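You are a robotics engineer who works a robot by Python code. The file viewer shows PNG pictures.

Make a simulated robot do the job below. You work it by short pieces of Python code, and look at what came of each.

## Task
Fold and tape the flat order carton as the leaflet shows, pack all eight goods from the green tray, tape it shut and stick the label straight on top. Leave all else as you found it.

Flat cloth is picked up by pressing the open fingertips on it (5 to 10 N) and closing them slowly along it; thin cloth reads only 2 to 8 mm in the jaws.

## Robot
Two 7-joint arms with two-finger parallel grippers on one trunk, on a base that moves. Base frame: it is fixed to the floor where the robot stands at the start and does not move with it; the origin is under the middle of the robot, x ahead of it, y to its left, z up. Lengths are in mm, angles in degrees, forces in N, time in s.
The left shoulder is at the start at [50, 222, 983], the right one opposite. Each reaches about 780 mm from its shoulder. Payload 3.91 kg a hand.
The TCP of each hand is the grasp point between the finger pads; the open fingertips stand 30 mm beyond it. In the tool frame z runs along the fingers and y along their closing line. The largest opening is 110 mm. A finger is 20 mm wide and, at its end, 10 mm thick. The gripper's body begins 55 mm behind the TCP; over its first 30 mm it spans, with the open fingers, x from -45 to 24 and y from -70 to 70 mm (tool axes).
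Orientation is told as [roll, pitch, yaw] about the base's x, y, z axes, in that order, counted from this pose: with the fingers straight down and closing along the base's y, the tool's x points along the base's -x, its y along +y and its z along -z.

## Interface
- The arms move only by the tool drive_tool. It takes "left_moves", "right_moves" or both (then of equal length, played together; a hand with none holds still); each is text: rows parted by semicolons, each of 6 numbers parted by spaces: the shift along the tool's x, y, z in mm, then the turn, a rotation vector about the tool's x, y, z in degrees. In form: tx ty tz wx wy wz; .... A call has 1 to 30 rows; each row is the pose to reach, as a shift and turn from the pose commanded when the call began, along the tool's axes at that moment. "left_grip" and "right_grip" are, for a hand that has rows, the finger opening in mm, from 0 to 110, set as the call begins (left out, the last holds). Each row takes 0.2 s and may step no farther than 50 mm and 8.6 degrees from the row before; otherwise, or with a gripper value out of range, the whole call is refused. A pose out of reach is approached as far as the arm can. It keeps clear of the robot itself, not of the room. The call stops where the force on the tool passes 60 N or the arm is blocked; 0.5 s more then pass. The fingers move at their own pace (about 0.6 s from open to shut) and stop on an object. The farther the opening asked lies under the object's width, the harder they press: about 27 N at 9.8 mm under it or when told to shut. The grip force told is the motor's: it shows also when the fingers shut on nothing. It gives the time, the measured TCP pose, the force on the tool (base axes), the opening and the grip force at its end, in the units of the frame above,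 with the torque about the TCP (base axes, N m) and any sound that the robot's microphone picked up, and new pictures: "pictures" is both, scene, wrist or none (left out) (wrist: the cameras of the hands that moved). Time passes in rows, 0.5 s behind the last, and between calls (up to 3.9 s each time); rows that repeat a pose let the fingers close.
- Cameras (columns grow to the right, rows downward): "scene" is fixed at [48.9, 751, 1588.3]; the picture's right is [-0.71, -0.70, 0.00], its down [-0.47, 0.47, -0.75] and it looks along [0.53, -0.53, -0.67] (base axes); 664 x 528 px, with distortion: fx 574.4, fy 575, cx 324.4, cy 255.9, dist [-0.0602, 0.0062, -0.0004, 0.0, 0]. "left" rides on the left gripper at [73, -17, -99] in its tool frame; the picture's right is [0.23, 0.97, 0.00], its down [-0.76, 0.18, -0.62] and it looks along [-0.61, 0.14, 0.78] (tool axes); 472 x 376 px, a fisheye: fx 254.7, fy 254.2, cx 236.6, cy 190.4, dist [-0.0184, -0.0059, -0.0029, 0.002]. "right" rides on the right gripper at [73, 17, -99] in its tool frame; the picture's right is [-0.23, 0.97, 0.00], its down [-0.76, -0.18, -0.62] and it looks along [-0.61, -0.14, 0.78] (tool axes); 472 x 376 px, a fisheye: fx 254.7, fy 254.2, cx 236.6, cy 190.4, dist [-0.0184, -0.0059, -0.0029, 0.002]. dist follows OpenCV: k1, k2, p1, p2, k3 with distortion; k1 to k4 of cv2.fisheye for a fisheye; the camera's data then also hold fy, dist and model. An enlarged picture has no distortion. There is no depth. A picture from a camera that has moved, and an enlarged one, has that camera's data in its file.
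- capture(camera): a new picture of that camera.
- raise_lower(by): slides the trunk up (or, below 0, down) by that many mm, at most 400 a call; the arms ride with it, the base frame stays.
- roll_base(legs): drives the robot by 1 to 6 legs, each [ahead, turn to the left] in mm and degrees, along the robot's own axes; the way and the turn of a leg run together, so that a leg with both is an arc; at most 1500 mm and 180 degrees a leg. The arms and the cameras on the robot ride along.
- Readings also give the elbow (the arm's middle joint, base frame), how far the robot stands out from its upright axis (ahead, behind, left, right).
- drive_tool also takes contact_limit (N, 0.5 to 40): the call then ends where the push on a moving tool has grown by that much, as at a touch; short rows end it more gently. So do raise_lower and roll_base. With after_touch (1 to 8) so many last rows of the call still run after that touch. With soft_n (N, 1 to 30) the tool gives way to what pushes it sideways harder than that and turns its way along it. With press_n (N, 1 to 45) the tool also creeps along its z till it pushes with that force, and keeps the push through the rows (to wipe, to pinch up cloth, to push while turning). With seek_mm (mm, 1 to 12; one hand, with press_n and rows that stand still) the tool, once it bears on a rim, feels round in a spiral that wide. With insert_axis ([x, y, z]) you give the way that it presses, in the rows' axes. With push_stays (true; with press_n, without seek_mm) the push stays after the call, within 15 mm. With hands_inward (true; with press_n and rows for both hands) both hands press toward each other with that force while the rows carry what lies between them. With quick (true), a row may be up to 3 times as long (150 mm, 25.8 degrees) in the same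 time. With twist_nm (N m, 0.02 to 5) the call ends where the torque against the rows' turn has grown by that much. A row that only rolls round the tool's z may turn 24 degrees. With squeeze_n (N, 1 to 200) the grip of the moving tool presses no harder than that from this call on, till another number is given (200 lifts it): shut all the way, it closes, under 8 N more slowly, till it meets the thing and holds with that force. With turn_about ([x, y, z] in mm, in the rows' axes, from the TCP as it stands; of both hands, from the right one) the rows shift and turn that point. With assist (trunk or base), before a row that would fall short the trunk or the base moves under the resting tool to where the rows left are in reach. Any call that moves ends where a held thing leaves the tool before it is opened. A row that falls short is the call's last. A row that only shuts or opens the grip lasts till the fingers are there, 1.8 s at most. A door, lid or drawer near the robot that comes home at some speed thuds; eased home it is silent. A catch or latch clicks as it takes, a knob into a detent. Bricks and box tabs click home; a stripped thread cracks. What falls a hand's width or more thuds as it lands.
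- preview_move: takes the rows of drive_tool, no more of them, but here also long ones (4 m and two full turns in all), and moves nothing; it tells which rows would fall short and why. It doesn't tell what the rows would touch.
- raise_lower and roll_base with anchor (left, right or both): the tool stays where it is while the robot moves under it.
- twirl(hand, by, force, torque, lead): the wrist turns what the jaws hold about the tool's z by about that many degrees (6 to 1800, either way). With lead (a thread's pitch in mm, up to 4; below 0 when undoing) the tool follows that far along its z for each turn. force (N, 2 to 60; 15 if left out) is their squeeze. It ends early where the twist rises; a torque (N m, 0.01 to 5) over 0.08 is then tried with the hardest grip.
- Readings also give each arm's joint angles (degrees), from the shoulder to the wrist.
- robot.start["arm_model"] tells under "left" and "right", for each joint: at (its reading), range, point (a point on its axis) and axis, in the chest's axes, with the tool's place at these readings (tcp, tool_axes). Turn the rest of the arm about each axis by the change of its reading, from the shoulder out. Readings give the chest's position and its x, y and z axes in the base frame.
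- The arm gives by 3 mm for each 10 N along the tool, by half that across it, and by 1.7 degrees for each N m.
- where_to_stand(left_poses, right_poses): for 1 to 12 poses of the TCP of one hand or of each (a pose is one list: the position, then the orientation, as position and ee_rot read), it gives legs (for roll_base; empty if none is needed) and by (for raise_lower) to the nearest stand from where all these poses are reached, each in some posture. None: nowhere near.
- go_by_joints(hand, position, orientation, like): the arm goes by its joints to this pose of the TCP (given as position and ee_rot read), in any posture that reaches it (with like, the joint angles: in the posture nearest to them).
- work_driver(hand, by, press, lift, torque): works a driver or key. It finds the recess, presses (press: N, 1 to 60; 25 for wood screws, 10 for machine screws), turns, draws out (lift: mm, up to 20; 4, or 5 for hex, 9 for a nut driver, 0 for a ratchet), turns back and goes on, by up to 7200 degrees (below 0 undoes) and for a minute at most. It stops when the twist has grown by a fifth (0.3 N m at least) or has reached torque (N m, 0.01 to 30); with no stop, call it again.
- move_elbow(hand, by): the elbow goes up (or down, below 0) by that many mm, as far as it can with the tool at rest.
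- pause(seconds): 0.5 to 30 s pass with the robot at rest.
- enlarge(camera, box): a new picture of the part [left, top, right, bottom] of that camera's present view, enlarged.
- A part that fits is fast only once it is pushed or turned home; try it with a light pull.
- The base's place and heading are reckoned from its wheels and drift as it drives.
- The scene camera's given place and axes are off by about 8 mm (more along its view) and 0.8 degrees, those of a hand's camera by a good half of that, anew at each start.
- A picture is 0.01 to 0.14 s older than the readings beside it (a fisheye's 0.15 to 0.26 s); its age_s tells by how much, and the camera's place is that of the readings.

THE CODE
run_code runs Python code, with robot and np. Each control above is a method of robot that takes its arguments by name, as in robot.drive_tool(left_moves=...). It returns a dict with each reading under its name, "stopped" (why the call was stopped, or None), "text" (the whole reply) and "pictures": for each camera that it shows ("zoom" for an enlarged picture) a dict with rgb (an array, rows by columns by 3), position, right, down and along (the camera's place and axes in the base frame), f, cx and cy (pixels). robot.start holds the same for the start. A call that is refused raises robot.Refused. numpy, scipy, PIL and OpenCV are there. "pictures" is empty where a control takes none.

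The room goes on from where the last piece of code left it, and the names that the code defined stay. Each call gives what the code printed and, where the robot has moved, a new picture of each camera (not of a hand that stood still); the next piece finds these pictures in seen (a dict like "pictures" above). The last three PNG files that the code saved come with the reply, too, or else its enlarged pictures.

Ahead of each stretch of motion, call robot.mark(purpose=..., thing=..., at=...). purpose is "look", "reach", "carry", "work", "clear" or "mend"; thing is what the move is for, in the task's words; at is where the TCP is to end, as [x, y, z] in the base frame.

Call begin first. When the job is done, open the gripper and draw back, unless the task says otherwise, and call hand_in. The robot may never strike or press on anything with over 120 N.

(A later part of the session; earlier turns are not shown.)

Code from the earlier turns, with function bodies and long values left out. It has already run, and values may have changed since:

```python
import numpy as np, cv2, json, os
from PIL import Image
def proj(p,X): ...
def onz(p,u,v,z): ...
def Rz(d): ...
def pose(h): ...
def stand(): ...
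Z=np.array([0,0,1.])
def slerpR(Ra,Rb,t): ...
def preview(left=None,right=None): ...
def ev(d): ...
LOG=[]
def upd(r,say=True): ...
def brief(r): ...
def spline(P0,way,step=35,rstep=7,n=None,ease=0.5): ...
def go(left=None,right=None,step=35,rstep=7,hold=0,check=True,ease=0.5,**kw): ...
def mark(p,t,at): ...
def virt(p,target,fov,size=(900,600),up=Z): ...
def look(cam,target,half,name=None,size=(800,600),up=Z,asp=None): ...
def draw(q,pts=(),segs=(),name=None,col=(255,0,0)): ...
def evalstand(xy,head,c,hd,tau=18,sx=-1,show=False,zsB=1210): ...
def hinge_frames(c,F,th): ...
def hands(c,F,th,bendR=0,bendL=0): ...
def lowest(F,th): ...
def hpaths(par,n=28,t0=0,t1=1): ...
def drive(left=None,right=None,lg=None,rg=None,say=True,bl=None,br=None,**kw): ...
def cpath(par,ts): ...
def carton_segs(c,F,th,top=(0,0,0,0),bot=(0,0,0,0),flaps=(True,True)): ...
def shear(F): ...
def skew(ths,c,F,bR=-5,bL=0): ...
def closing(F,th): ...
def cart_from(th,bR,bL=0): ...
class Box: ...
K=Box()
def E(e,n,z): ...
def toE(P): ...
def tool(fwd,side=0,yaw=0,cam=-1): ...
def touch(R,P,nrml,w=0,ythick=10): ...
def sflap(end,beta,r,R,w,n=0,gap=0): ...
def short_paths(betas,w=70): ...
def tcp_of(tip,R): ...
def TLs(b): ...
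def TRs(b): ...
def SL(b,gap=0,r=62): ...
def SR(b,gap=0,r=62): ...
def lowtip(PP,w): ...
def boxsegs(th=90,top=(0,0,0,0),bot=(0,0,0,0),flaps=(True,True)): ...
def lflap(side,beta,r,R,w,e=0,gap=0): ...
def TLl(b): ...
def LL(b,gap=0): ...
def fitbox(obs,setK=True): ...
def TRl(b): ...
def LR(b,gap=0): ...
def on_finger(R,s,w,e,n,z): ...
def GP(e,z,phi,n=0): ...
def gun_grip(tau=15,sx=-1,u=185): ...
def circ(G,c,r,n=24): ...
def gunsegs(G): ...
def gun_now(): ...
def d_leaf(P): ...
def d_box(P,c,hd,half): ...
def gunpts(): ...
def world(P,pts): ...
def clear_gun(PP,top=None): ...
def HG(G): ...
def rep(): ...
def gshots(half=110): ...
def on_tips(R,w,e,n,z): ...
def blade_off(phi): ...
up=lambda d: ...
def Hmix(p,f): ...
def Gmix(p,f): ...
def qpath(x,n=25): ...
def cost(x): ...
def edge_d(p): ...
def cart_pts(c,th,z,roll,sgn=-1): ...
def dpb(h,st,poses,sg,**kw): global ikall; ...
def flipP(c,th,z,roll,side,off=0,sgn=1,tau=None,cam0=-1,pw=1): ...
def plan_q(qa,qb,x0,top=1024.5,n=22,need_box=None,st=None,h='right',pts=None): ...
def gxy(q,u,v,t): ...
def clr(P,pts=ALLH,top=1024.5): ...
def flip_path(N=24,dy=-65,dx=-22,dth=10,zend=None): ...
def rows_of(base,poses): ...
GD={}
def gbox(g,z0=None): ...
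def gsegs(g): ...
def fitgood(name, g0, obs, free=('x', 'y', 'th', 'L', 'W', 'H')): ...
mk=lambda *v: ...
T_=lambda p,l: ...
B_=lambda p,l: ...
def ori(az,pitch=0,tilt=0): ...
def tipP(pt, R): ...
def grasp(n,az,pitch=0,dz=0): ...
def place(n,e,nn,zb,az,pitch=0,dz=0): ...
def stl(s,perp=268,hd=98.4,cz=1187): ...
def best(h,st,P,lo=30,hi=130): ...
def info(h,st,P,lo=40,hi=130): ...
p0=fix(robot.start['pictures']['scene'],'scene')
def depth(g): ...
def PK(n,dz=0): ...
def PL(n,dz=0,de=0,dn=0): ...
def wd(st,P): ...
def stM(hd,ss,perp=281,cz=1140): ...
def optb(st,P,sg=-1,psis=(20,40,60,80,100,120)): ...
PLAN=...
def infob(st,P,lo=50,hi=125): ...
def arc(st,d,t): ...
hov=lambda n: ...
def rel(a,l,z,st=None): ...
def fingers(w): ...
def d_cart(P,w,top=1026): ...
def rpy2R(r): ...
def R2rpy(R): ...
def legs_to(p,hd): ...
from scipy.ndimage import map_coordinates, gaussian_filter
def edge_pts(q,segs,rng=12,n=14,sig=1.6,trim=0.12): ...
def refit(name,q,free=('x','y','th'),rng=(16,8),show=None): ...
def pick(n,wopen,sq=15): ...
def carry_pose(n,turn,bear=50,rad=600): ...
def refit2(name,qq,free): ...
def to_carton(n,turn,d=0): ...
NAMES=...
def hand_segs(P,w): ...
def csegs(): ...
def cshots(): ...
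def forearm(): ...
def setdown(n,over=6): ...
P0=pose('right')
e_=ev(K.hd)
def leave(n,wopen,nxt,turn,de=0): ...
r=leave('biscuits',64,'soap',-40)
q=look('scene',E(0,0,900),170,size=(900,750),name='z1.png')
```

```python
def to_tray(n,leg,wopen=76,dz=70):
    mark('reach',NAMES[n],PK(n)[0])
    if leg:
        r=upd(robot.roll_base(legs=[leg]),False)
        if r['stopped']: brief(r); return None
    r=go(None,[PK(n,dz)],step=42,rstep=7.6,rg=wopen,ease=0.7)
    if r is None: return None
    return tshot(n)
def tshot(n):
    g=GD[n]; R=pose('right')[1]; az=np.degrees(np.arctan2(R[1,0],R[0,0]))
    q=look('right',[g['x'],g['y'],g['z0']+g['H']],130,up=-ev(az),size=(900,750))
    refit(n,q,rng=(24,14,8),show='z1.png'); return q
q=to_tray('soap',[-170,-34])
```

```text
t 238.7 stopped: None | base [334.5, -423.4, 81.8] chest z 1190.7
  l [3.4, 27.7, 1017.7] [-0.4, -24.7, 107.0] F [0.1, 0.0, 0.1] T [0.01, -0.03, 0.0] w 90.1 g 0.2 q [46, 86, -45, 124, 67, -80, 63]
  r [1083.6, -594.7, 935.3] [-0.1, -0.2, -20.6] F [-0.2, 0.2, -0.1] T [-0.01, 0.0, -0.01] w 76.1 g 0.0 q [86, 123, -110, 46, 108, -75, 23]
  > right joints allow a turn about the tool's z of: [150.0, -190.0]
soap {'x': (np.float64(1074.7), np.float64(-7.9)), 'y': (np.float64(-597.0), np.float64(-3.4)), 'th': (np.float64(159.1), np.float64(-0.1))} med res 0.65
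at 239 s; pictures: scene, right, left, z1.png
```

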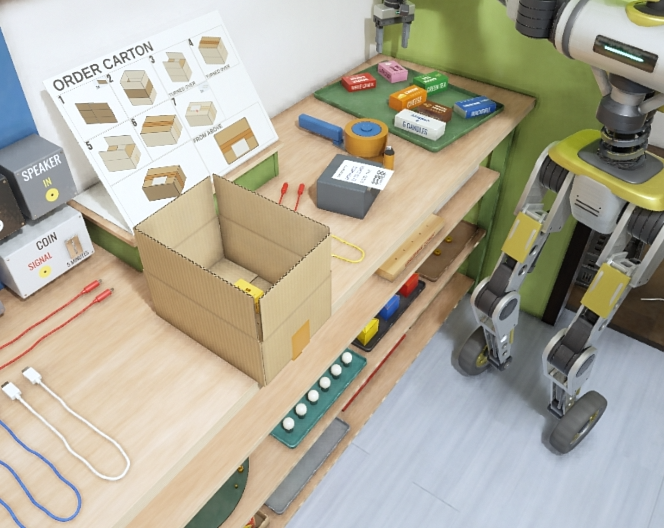

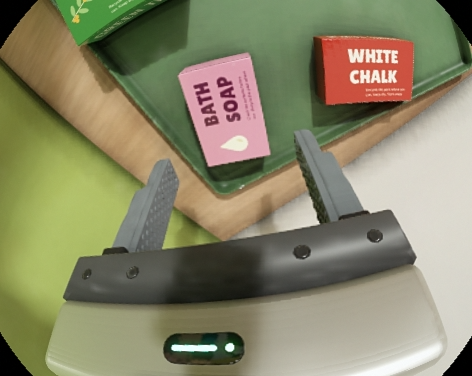

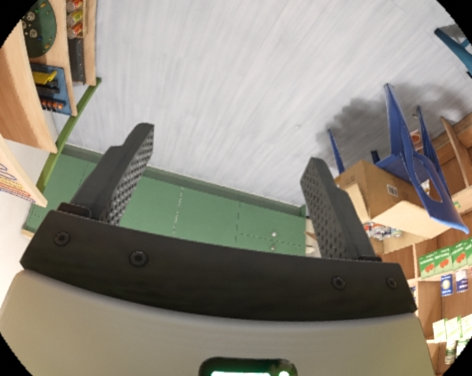

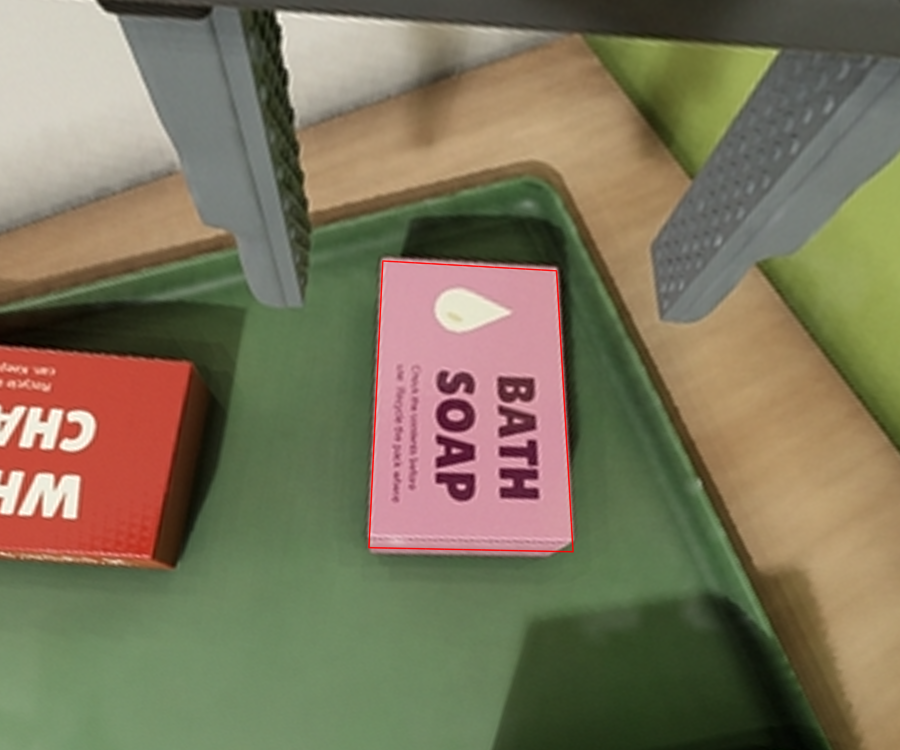

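```python
def depth(g): return g.get('d',min(20,g['H']-7))
GD['soap']['d']=17; GD['soap']['x']+=1.5
def carry_pose(n,turn,bear=50,rad=600,d=0):
    st=stand(); s2=arc(st,d,turn); H=hov(n); p=np.array([st[0],st[1],0])+rad*ev(bear-turn)+Z*H[0][2]
    return p,Rz(-turn)@H[1]
def to_carton(n,turn,d=0):
    P0=pose('right'); Cp=carry_pose(n,turn)
    mark('carry',NAMES[n],PL(n)[0])
    mid=(0.55*P0[0]+0.45*Cp[0]+Z*15,slerpR(P0[1],Cp[1],0.4))
    r=go(None,[(P0[0]+Z*55,P0[1]),mid,Cp],step=42,rstep=7.6,ease=0.6,say=False)
    if r is None or r['stopped']: print('STOP',r and r['text']); return False
    print('load',r['right_contact_force'],r['right_width'])
    if turn or d:
        r=upd(robot.roll_base(legs=[[d,turn]]),False)
        if r['stopped']: brief(r); return False
    return go(None,[hov(n)],step=40,ease=0.8)
def cfit(q,apply=True):
    """shift of the carton from the flaps' top edges in a hand picture"""
    K0_=(K.c.copy(),K.hd)
    im=gaussian_filter(q['rgb'].astype(float).mean(2),0.8); tex=gaussian_filter((im-gaussian_filter(im,3))**2,3)
    S=csegs(); X=np.concatenate([np.linspace(A,B,30)[2:-2] for A,B in S]); best=None
    for de in np.arange(-14,14.1,1):
        for dn in np.arange(-14,14.1,1):
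            u=proj(q,X+de*ev(K.hd)+dn*ev(K.hd+90)); ok=(u[:,0]>2)&(u[:,1]>2)&(u[:,0]<im.shape[1]-3)&(u[:,1]<im.shape[0]-3)
            sc=np.sqrt(map_coordinates(tex,[u[ok,1],u[ok,0]],order=1)).sum()
            if best is None or sc>best[0]: best=(sc,de,dn)
    print('carton shift e,n',best[1:])
    if apply: K.c=E(best[1],best[2],0)
def cshots():
    qh=look('right',E(0,20,1000),190,up=ev(K.hd+90),size=(900,800)); cfit(qh); a=draw(qh,segs=csegs())
    Image.fromarray(a).save('z1.png'); return qh
if pick('soap',64) and to_carton('soap',34.2,170): qh=cshots()
```

```text
t 241.1 stopped: None | base [334.5, -423.4, 81.8] chest z 1190.6
  l [3.5, 27.6, 1017.8] [-0.4, -24.7, 107.0] F [0.1, -0.2, -0.8] T [-0.01, -0.04, -0.01] w 90.1 g 0.0 q [46, 86, -45, 124, 67, -80, 63]
  r [1076.6, -596.1, 865.6] [-0.2, -0.2, -21.0] F [-0.1, -0.3, 0.7] T [-0.01, -0.02, -0.02] w 54.6 g 12.5 q [101, 121, -125, 41, 106, -69, 21]
  > left_mean force: [0.41, 0.04, 0.18]
  > right_mean force: [0.2, 0.01, 0.06]
  > right joints allow a turn about the tool's z of: [150.0, -190.0]
width 54.6 err [0.4 0.9 0. ]
load [-0.4, -0.6, -0.9] 54.6
t 249.5 stopped: None | base [306.5, -255.1, 116.2] chest z 1189.0
  l [-221.9, -69.4, 1015.2] [-0.5, -24.8, 141.1] F [0.7, -0.3, 0.0] T [-0.03, 0.01, 0.0] w 90.1 g 0.1 q [47, 86, -45, 124, 67, -81, 63]
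  r [582.6, 380.0, 1092.6] [-0.1, 0.0, 97.9] F [-0.8, 0.8, -1.2] T [0.01, 0.01, 0.0] w 54.6 g 13.2 q [78, 65, -50, 66, 72, -114, 14]
  > right joints allow a turn about the tool's z of: [150.0, -180.0]
carton shift e,n (np.float64(5.0), np.float64(0.0))
at 249 s; pictures: scene, right, left, z1.png
```

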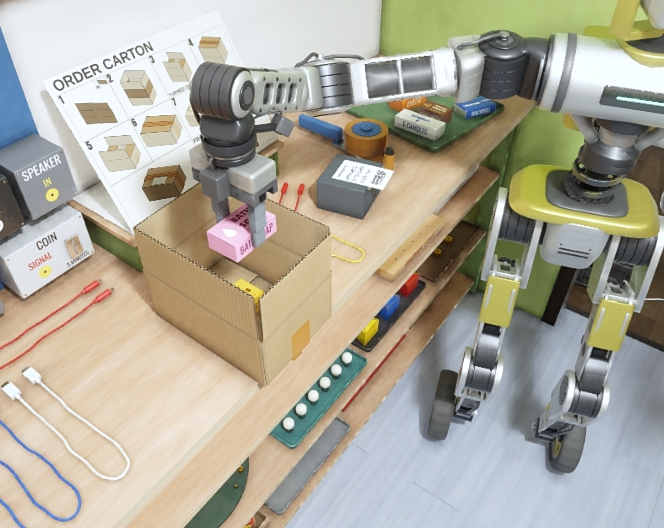

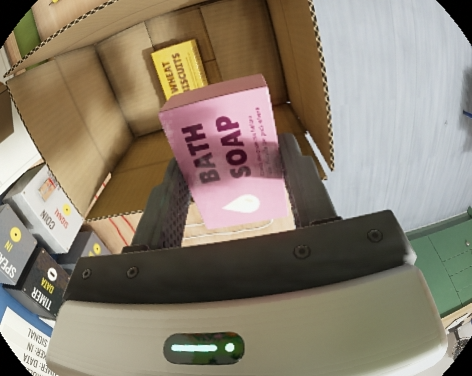

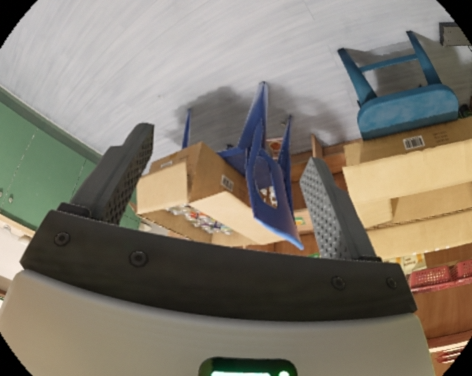

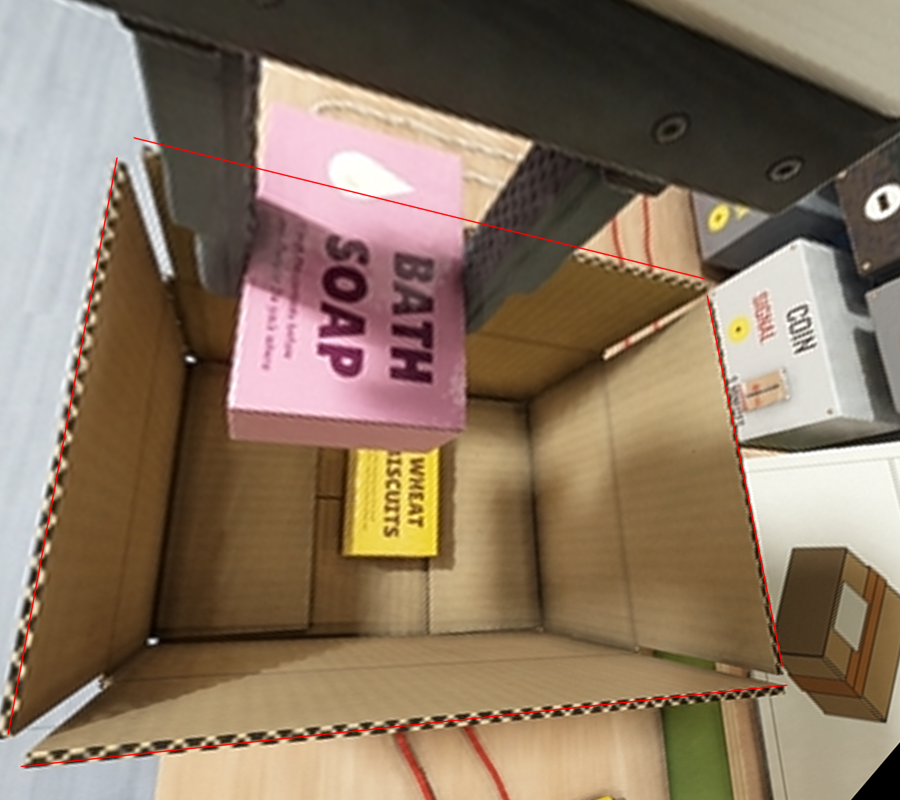

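```python
print([np.round(toE(onz(qh,*uv,862)),1) for uv in [(344,554),(437,555),(357,452)]], np.round(toE(onz(qh,188,358,826)),1), np.round(toE(onz(qh,153,641,826)),1))
def lower(n,stop=12):
    mark('carry',NAMES[n],PL(n)[0]); H=pose('right'); P=PL(n)
    mid=(np.r_[(0.6*H[0]+0.4*P[0])[:2],H[0][2]-70],P[1])
    r=go(None,[mid,PL(n,max(stop+25,45)),PL(n,stop)],step=38,ease=0.9,say=False)
    if r is None: return None
    print('F',r['right_contact_force'],'T',r['right_torque'],r['stopped'],np.round(toE(pose('right')[0]),1)); forearm(); return r
r=lower('soap')
if r and not r['stopped'] and np.linalg.norm(r['right_contact_force'])<3:
    r=setdown('soap')
q=look('right',E(-50,25,850),130,up=ev(98),size=(900,750),name='z1.png')
```

```text
[array([-21.7, -39.2, 862. ]), array([ 38.7, -39.3, 862. ]), array([-17.3,  24.7, 862. ])] [-129.    88.4  826. ] [-122.6  -87.6  826. ]
F [-0.1, 0.7, -1.4] T [-0.01, 0.01, 0.02] None [-63.3  24.9 880.6]
forearm axis over the right flap at [ -41.  -92. 1088.] elbow [ 670.  109. 1111.]
stopped: stopped in row 4 (right hand): the force height vs plan -0.4 F [-0.7, -0.4, 0.3] T [0.05, 0.0, 0.0] at [-63.9  27.7 868.7]
at 253 s; pictures: scene, right, z1.png
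```

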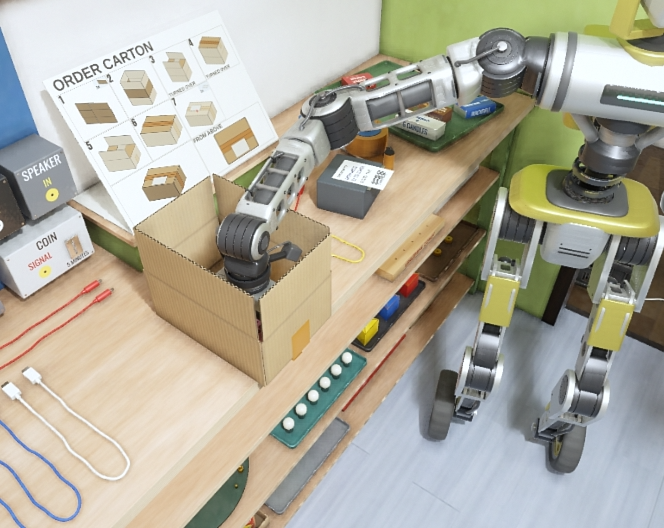

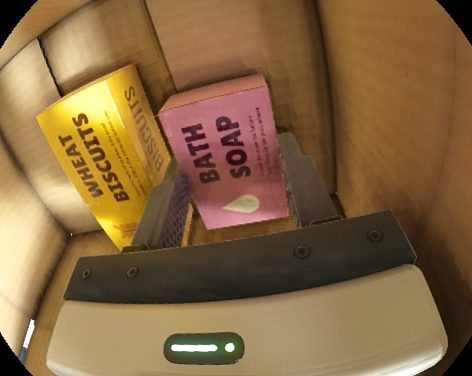

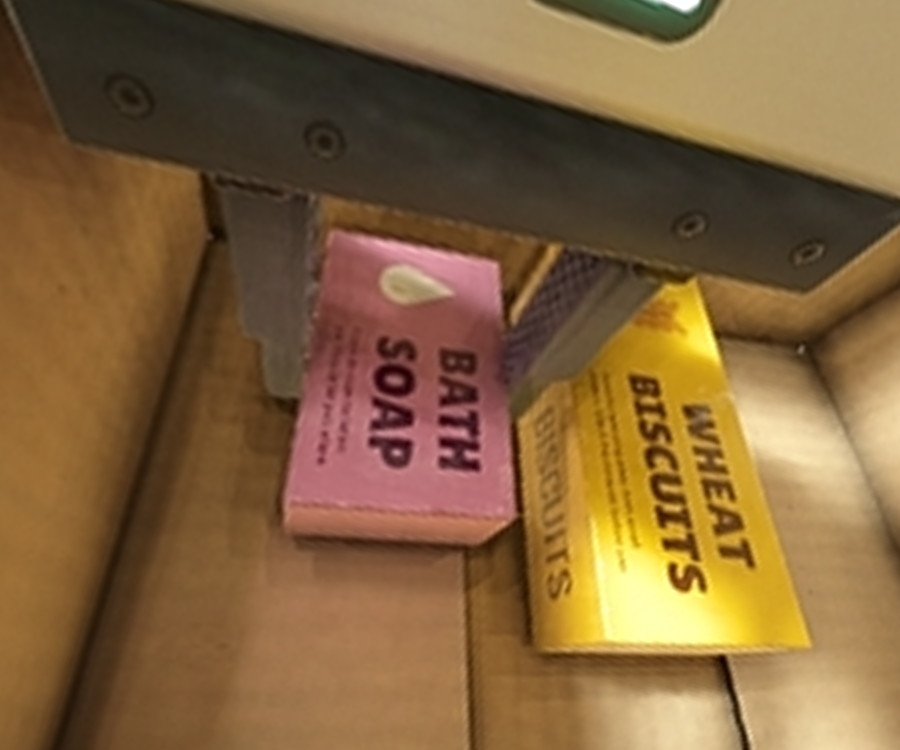

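```python
r=leave('soap',60,'chalk',-34,de=8)
if r and not r['stopped']:
    GD['chalk']['x']-=7; GD['chalk']['y']-=2
    q=to_tray('chalk',[-170,-34])
```

```text
t 256.8 stopped: None | base [306.5, -255.1, 116.2] chest z 1189.0
  l [-222.0, -69.5, 1014.9] [-0.5, -24.8, 141.1] F [-0.1, -0.2, 0.2] T [0.01, 0.01, 0.03] w 90.1 g 0.1 q [46, 86, -45, 124, 67, -81, 63]
  r [720.6, 169.8, 1083.4] [0.2, -0.1, 98.5] F [0.1, -0.3, -0.2] T [-0.02, 0.01, 0.01] w 59.6 g 0.1 q [65, 122, -62, 108, 104, -92, 6]
  > right joints allow a turn about the tool's z of: [170.0, -180.0]
t 261.4 stopped: None | base [336.7, -422.7, 82.0] chest z 1191.1
  l [1.9, 30.4, 1016.7] [-0.5, -24.7, 106.8] F [0.1, -0.1, -0.2] T [0.01, -0.03, -0.02] w 90.1 g 0.1 q [46, 86, -45, 124, 67, -80, 63]
  r [1103.9, -472.8, 927.6] [0.3, -0.1, 66.6] F [-1.1, 0.9, -0.5] T [-0.01, 0.01, 0.02] w 75.9 g 0.0 q [79, 110, -108, 48, 113, -72, -51]
  > right joints allow a turn about the tool's z of: [230.0, -120.0]
chalk {'x': (np.float64(1102.5), np.float64(-2.4)), 'y': (np.float64(-477.7), np.float64(-4.7)), 'th': (np.float64(66.0), np.float64(-0.3))} med res 0.16
at 261 s; pictures: scene, right, left, z1.png
```

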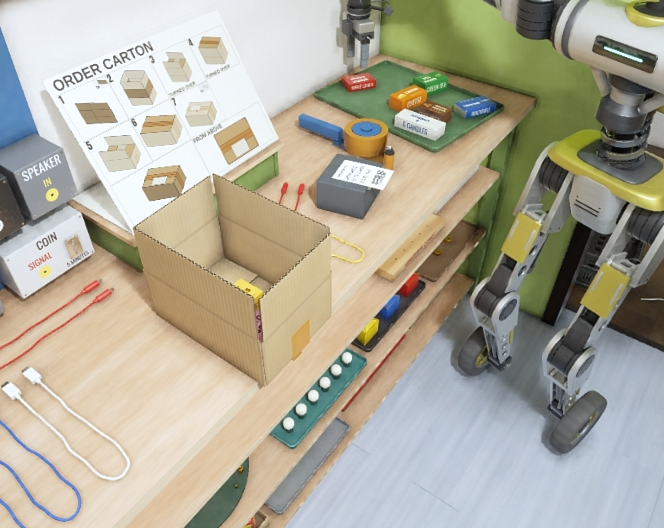

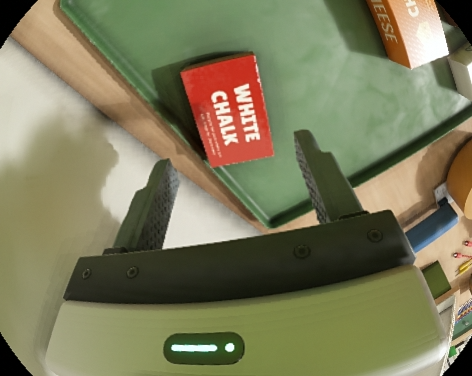

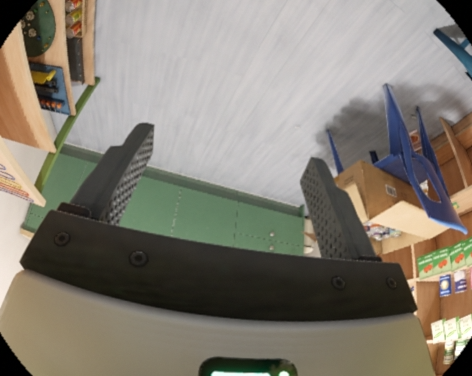

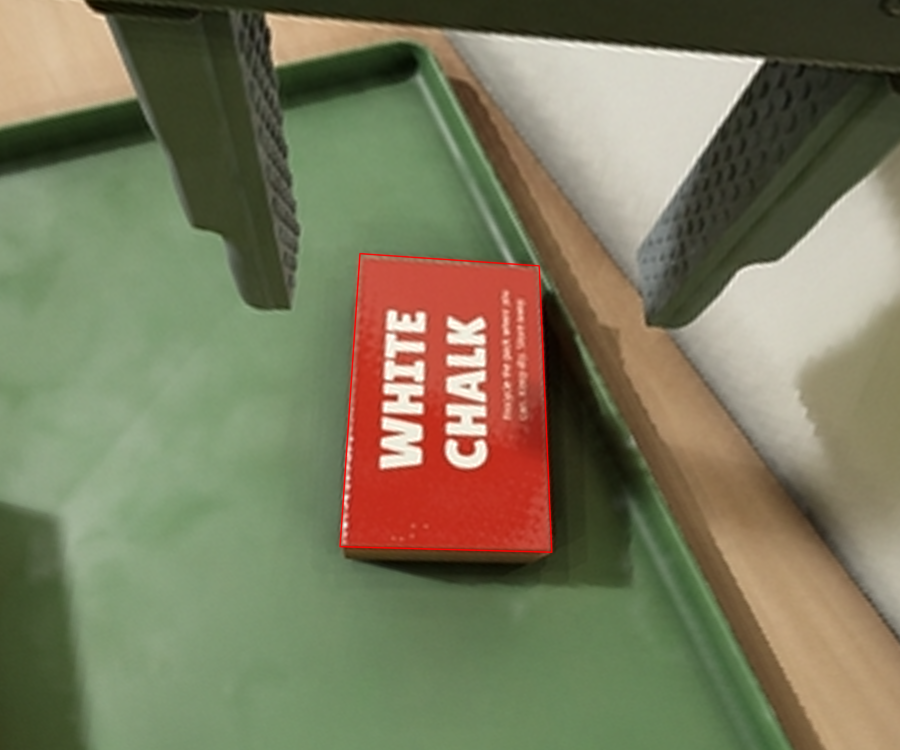

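```python
g=GD['chalk']; c_=np.array([g['x'],g['y'],0]); ax=ev(g['th']+180); ay=ev(g['th']-90)
for z in (830,836):
    print(z,[(round((onz(q,*uv,z)-c_)@ax),round((onz(q,*uv,z)-c_)@ay)) for uv in [(548,268),(614,400),(690,552),(780,730)]])
print('floor edge',[(round((onz(q,*uv,823)-c_)@ax),round((onz(q,*uv,823)-c_)@ay)) for uv in [(500,255),(650,560),(735,740)]])
look('scene',[g['x']+20,g['y'],835],80,name='z1.png');
```

```text
830 [(-53, 35), (-6, 55), (41, 74), (88, 94)]
836 [(-49, 34), (-4, 52), (42, 71), (87, 90)]
floor edge [(-61, 20), (42, 64), (91, 84)]
at 261 s; pictures: z1.png
```

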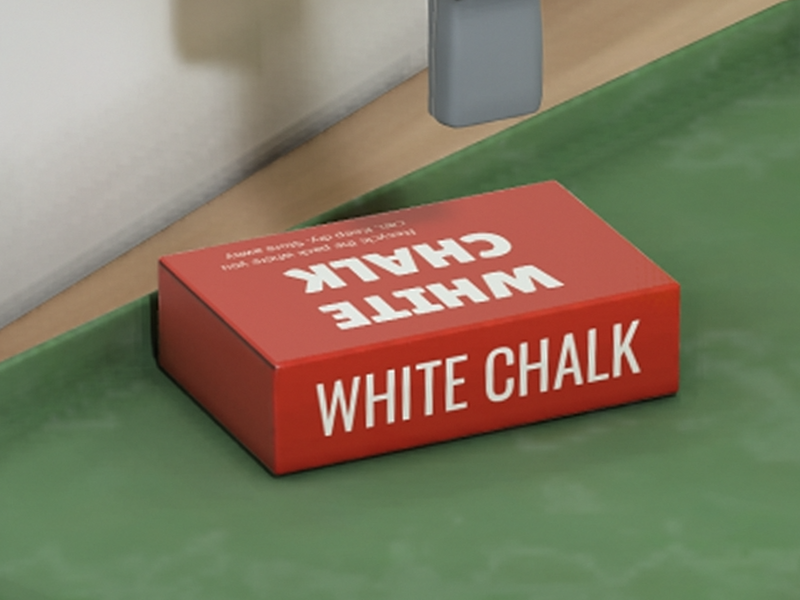

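```python
GD['chalk']['d']=14; PLAN['chalk'].update(off=9,n=34,e=8)
if pick('chalk',65) and to_carton('chalk',34.2,170): qh=cshots()
```

```text
t 263.7 stopped: None | base [336.7, -422.7, 82.0] chest z 1191.1
  l [2.0, 30.4, 1016.6] [-0.5, -24.7, 106.8] F [-0.7, 0.3, 0.5] T [0.0, -0.02, 0.0] w 90.1 g 0.1 q [46, 86, -45, 124, 66, -80, 63]
  r [1099.9, -484.9, 862.4] [-0.4, 0.2, 65.9] F [-0.8, -0.4, -0.3] T [0.03, 0.02, -0.02] w 54.9 g 15.4 q [91, 106, -133, 43, 122, -63, -55]
  > left_mean force: [0.23, 0.02, 0.11]
  > right_mean force: [-0.12, 0.24, 0.19]
  > right joints allow a turn about the tool's z of: [230.0, -120.0]
width 54.9 err [1.1 1.  0.7]
load [-0.2, -0.1, 0.0] 54.9
t 270.5 stopped: None | base [305.2, -256.0, 115.5] chest z 1192.7
  l [-219.4, -67.3, 1015.5] [-0.5, -24.9, 140.7] F [-0.3, 0.1, 0.6] T [-0.01, 0.0, -0.02] w 90.1 g 0.1 q [46, 86, -45, 124, 66, -80, 63]
  r [641.7, 386.6, 1087.6] [0.0, 0.1, 97.9] F [-0.1, -0.1, -0.4] T [-0.02, -0.01, -0.05] w 54.9 g 15.5 q [74, 65, -42, 57, 65, -114, 2]
  > right joints allow a turn about the tool's z of: [170.0, -170.0]
carton shift e,n (np.float64(2.0), np.float64(-3.0))
at 270 s; pictures: scene, right, left, z1.png
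```

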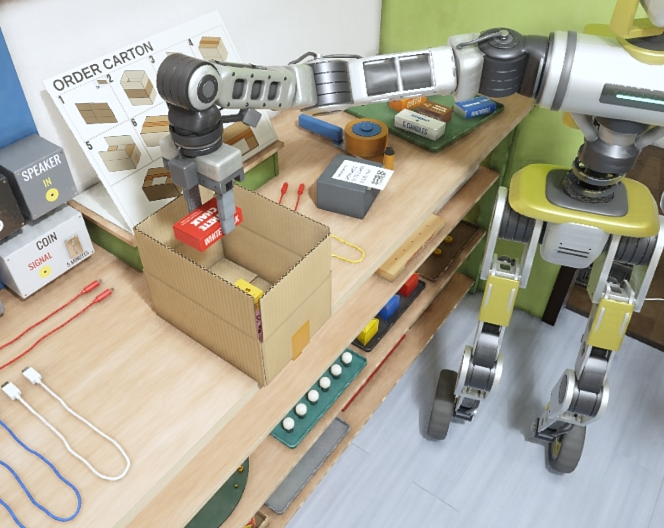

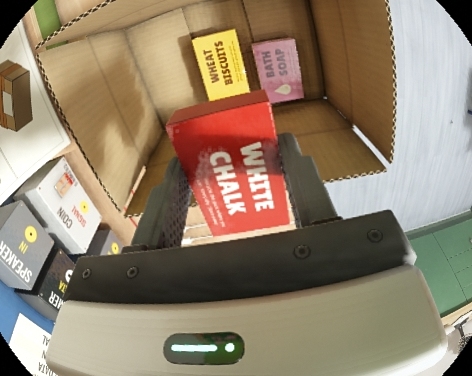

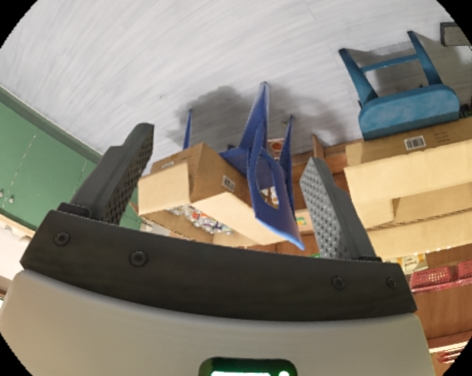

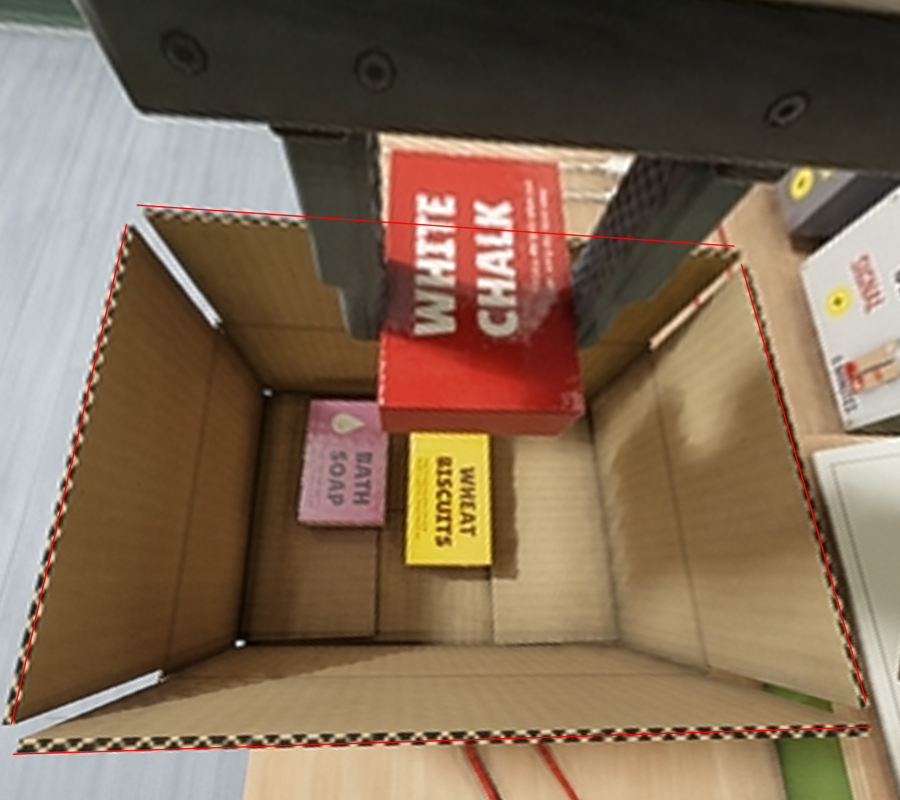

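```python
print([np.round(toE(onz(qh,*uv,z)),1) for uv,z in [((406,564),862),((491,564),862),((300,522),856),((385,524),856)]])
PLAN['chalk'].update(n=32,e=8)
r=lower('chalk')
if r and not r['stopped'] and np.linalg.norm(r['right_contact_force'])<3:
    r=setdown('chalk')
    q=look('right',E(0,25,870),130,up=ev(98),size=(900,750),name='z2.png')
    if r['stopped'] and abs(pose('right')[0][2]-PL('chalk')[0][2])<4.5:
        r=leave('chalk',64,'tea',-62)
```

```text
[array([-16.4, -39.3, 862. ]), array([ 38.8, -39.1, 862. ]), array([-86.5, -13.1, 856. ]), array([-31.1, -13.8, 856. ])]
F [0.9, 0.2, -0.3] T [0.02, 0.04, 0.02] None [  9.4  23.1 913.4]
forearm axis over the right flap at [   6.  -92. 1109.] elbow [ 685.   95. 1118.]
stopped: stopped in row 4 (right hand): the force height vs plan 1.0 F [0.6, 0.1, 0.6] T [-0.03, -0.05, 0.01] at [  9.5  22.9 902.2]
t 277.4 stopped: None | base [305.2, -256.0, 115.5] chest z 1192.1
  l [-219.5, -64.6, 1015.9] [-0.5, -24.9, 140.7] F [-0.2, -0.4, 0.5] T [-0.02, 0.03, -0.01] w 90.1 g 0.1 q [46, 86, -46, 124, 66, -80, 63]
  r [718.8, 165.8, 1083.9] [-1.2, -3.5, 83.9] F [-0.5, 0.2, 1.0] T [0.01, -0.02, 0.01] w 63.6 g 0.1 q [61, 126, -61, 112, 105, -85, 22]
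  > right joints allow a turn about the tool's z of: [170.0, -190.0]
at 277 s; pictures: scene, right, z2.png
```

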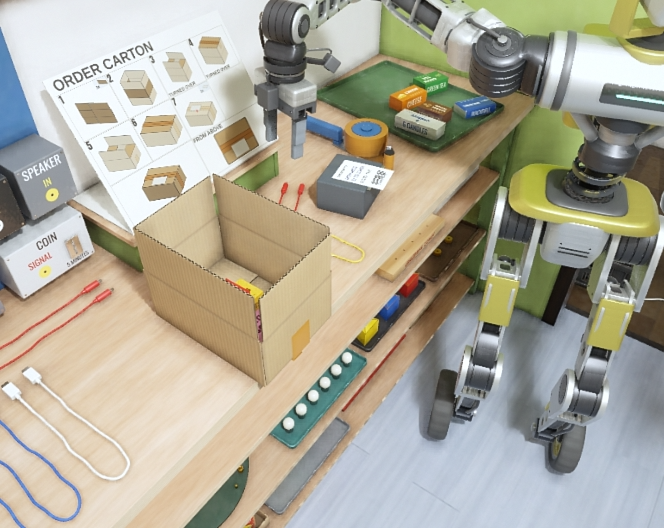

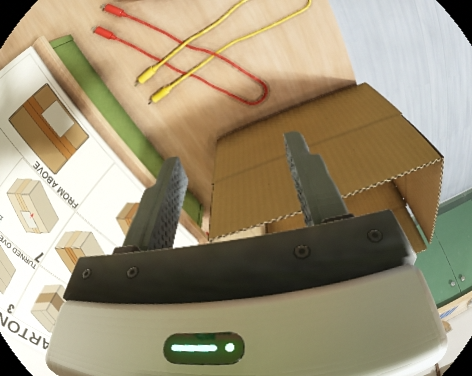

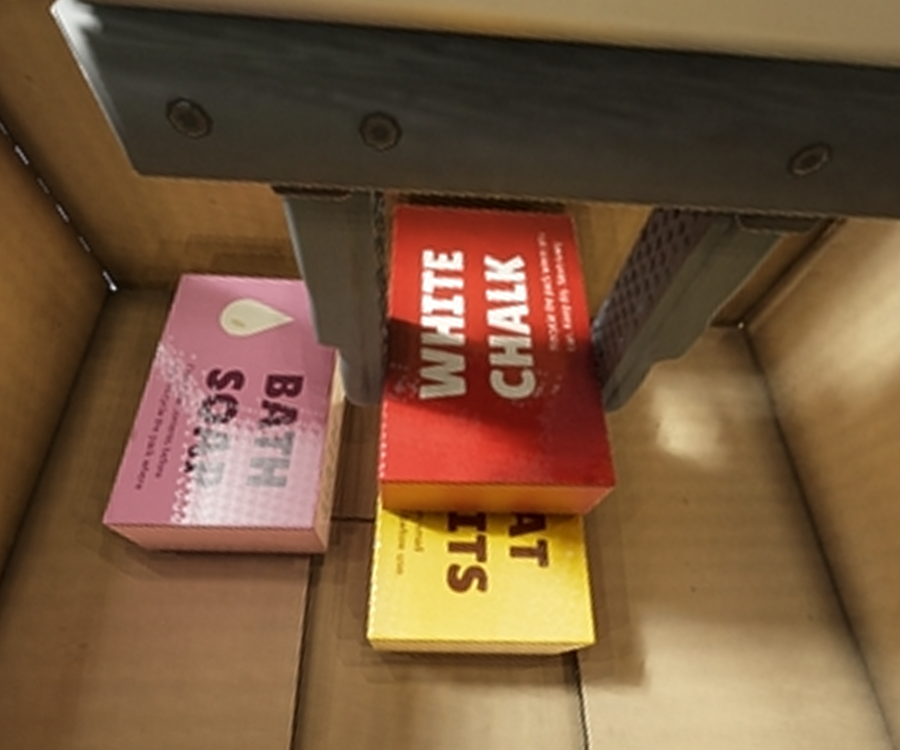

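```python
for k in ('tea','cheese','cocoa','mackerel','candles'):
    if k!='cheese': GD[k]['x']-=4
q=to_tray('tea',[0,-62],wopen=104)
refit('cheese',q,rng=(20,12,8))
draw(q,segs=gsegs(GD['tea'])[:4]+gsegs(GD['cheese'])[:4],name='z1.png');
```

```text
t 282.9 stopped: None | base [310.8, -256.6, 54.4] chest z 1192.1
  l [224.0, 299.1, 1015.4] [-0.5, -24.8, 79.4] F [-0.2, -0.1, -0.8] T [-0.02, 0.01, -0.01] w 90.1 g 0.1 q [46, 86, -45, 124, 66, -80, 63]
  r [933.5, -595.5, 942.7] [0.2, -12.0, -12.1] F [-0.8, -0.2, 0.0] T [0.0, 0.0, -0.02] w 103.9 g 0.1 q [68, 127, -99, 88, 100, -54, 25]
  > right joints allow a turn about the tool's z of: [150.0, -190.0]
tea {'x': (np.float64(936.5), np.float64(-2.9)), 'y': (np.float64(-599.0), np.float64(-0.3)), 'th': (np.float64(77.1), np.float64(-0.7))} med res 0.42
cheese {'x': (np.float64(926.7), np.float64(-3.1)), 'y': (np.float64(-480.5), np.float64(-2.8)), 'th': (np.float64(84.9), np.float64(-0.4))} med res 0.12
at 283 s; pictures: scene, right, left, z1.png
```

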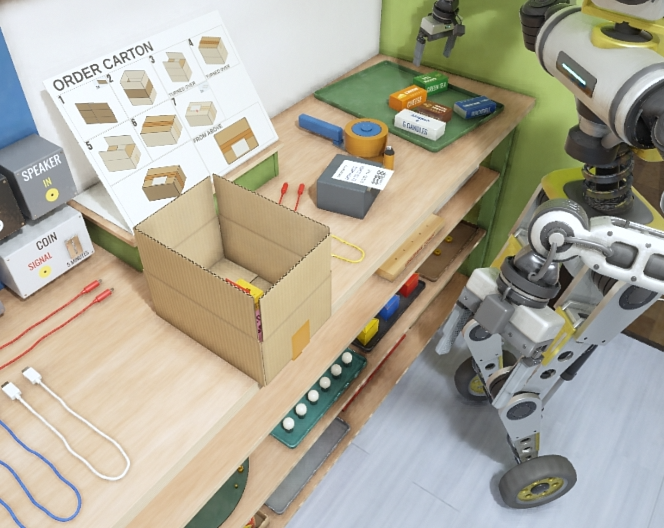

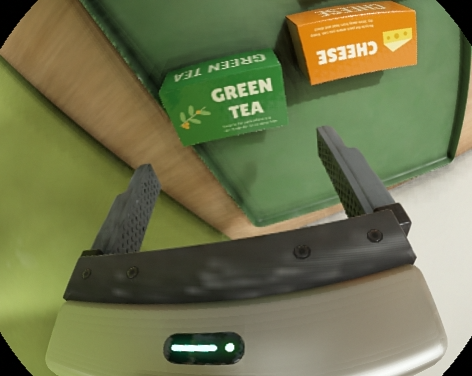

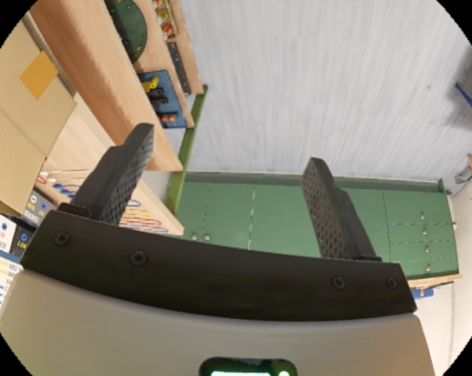

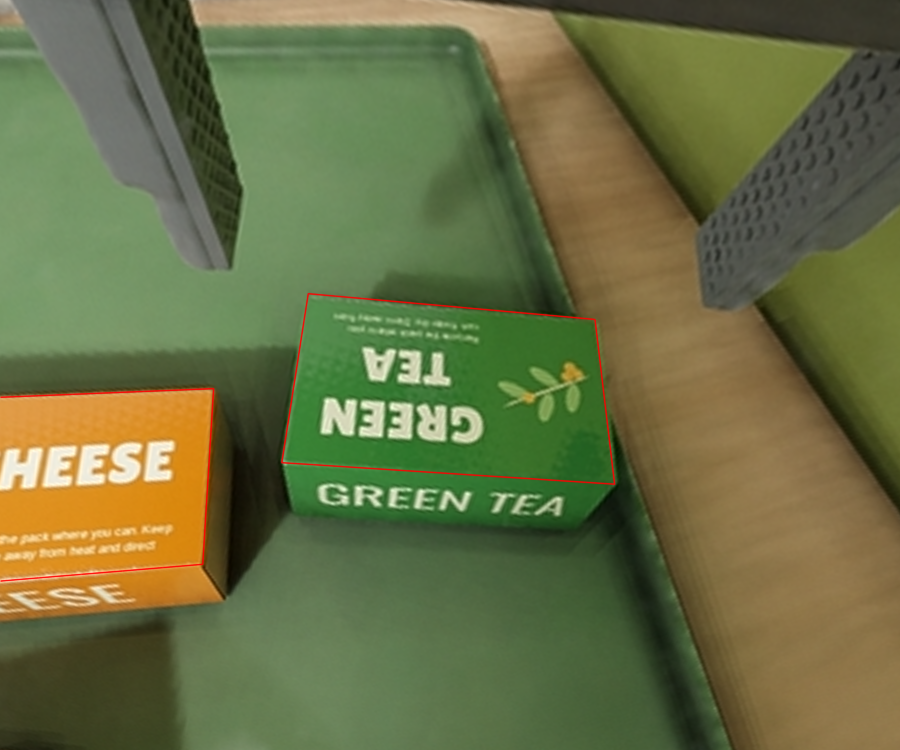

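```python
PLAN['tea'].update(e=86,n=8)
if pick('tea',100) and to_carton('tea',61.5,0): 
    qh=look('right',E(20,0,990),190,up=ev(K.hd),size=(900,800)); cfit(qh); draw(qh,segs=csegs(),name='z1.png')
```

```text
t 285.5 stopped: None | base [310.8, -256.6, 54.4] chest z 1190.4
  l [224.0, 299.1, 1015.3] [-0.5, -24.8, 79.4] F [0.5, 0.9, -0.3] T [0.01, 0.01, 0.0] w 90.1 g 0.0 q [46, 86, -45, 124, 66, -80, 63]
  r [928.8, -598.5, 875.0] [-0.4, -11.7, -13.0] F [-0.5, -0.3, 0.5] T [-0.02, -0.02, 0.02] w 88.0 g 15.0 q [73, 121, -113, 84, 99, -44, 28]
  > left_mean force: [-0.01, -0.03, 0.01]
  > right_mean force: [-0.03, 0.11, -0.05]
  > right joints allow a turn about the tool's z of: [180.0, -200.0]
width 88.0 err [-1.6 -0.9  1.6]
load [-0.1, 0.5, -0.3] 87.9
t 291.4 stopped: stopped in leg 1: the held thing left the tool; the commanded pose is now the measured one | base [311.7, -257.9, 92.7] chest z 1190.5
  l [-103.3, 124.2, 1015.1] [-0.5, -24.8, 117.6] F [-0.6, 0.6, 0.8] T [0.02, -0.04, -0.03] w 90.1 g 0.0 q [46, 86, -45, 124, 67, -80, 63]
  r [843.7, 13.4, 1096.5] [0.4, -12.1, -15.4] F [0.6, 0.2, 0.0] T [-0.04, 0.0, 0.01] w 42.5 g 0.1 q [52, 115, -47, 111, 95, -95, 109]
  > stopped in leg 1: the held thing left the tool; the commanded pose is now the measured one
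at 292 s; pictures: scene, right, left
```

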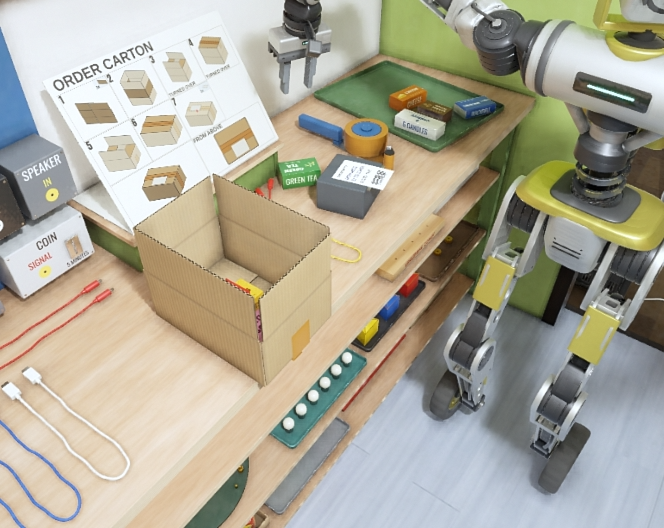

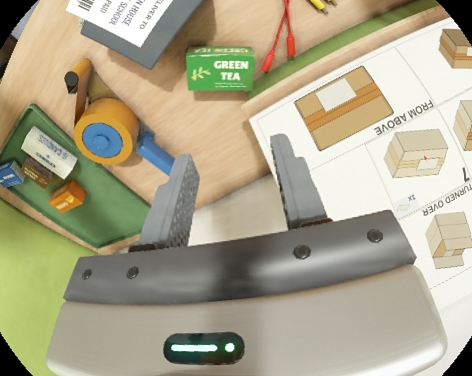

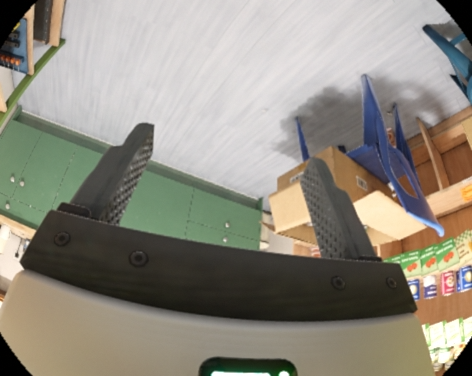

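```python
print(LOG[-1]['text']); print([ (l['clock'],l['right_width'],l['right_finger_force']) for l in LOG[-4:]])
qt=look('scene',[830,70,840],130,size=(1000,750),name='z1.png')
qh=look('right',[830,70,840],170,up=ev(0),size=(1000,800),name='z2.png')
q0=virt(p0,[830,70,840],2*np.degrees(np.arctan(130/np.linalg.norm(np.array([830,70,840])-p0['position']))),(1000,750)); Image.fromarray(q0['rgb']).save('z3.png')
```

```text
clock: 291.4
left_position: [-103.3, 124.2, 1015.1]
left_ee_rot: [-0.5, -24.8, 117.6]
left_contact_force: [-0.6, 0.6, 0.8]
left_torque: [0.02, -0.04, -0.03]
left_width: 90.1
left_finger_force: 0.0
left_joint angles: [45.9, 86.5, -45.3, 123.9, 66.6, -79.7, 62.9]
left_elbow: [-210.3, -197.8, 1178.4]
right_position: [843.7, 13.4, 1096.5]
right_ee_rot: [0.4, -12.1, -15.4]
right_contact_force: [0.6, 0.2, 0.0]
right_torque: [-0.04, 0.0, 0.01]
right_width: 42.5
right_finger_force: 0.1
right_joint angles: [51.9, 115.0, -47.4, 110.8, 95.2, -94.9, 109.2]
right_elbow: [810.2, -264.2, 1269.5]
trunk travel left (down, up): [-433.0, 49.0]
robot x, y, heading: [311.7, -257.9, 92.7]
stands out: [442.0, 293.0, 582.0, 581.0]
chest position: [309.8, -257.2, 1190.5]
chest axes: [[-0.0448, 0.999, 0.0], [-0.999, -0.0448, -0.0001], [-0.0001, 0.0, 1.0]]
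stopped in leg 1: the held thing left the tool; the commanded pose is now the measured one
[(284.4, 99.8, 0.0), (285.5, 88.0, 15.0), (288.2, 87.9, 14.7), (291.4, 42.5, 0.1)]
at 293 s; pictures: z1.png, z2.png, z3.png
```

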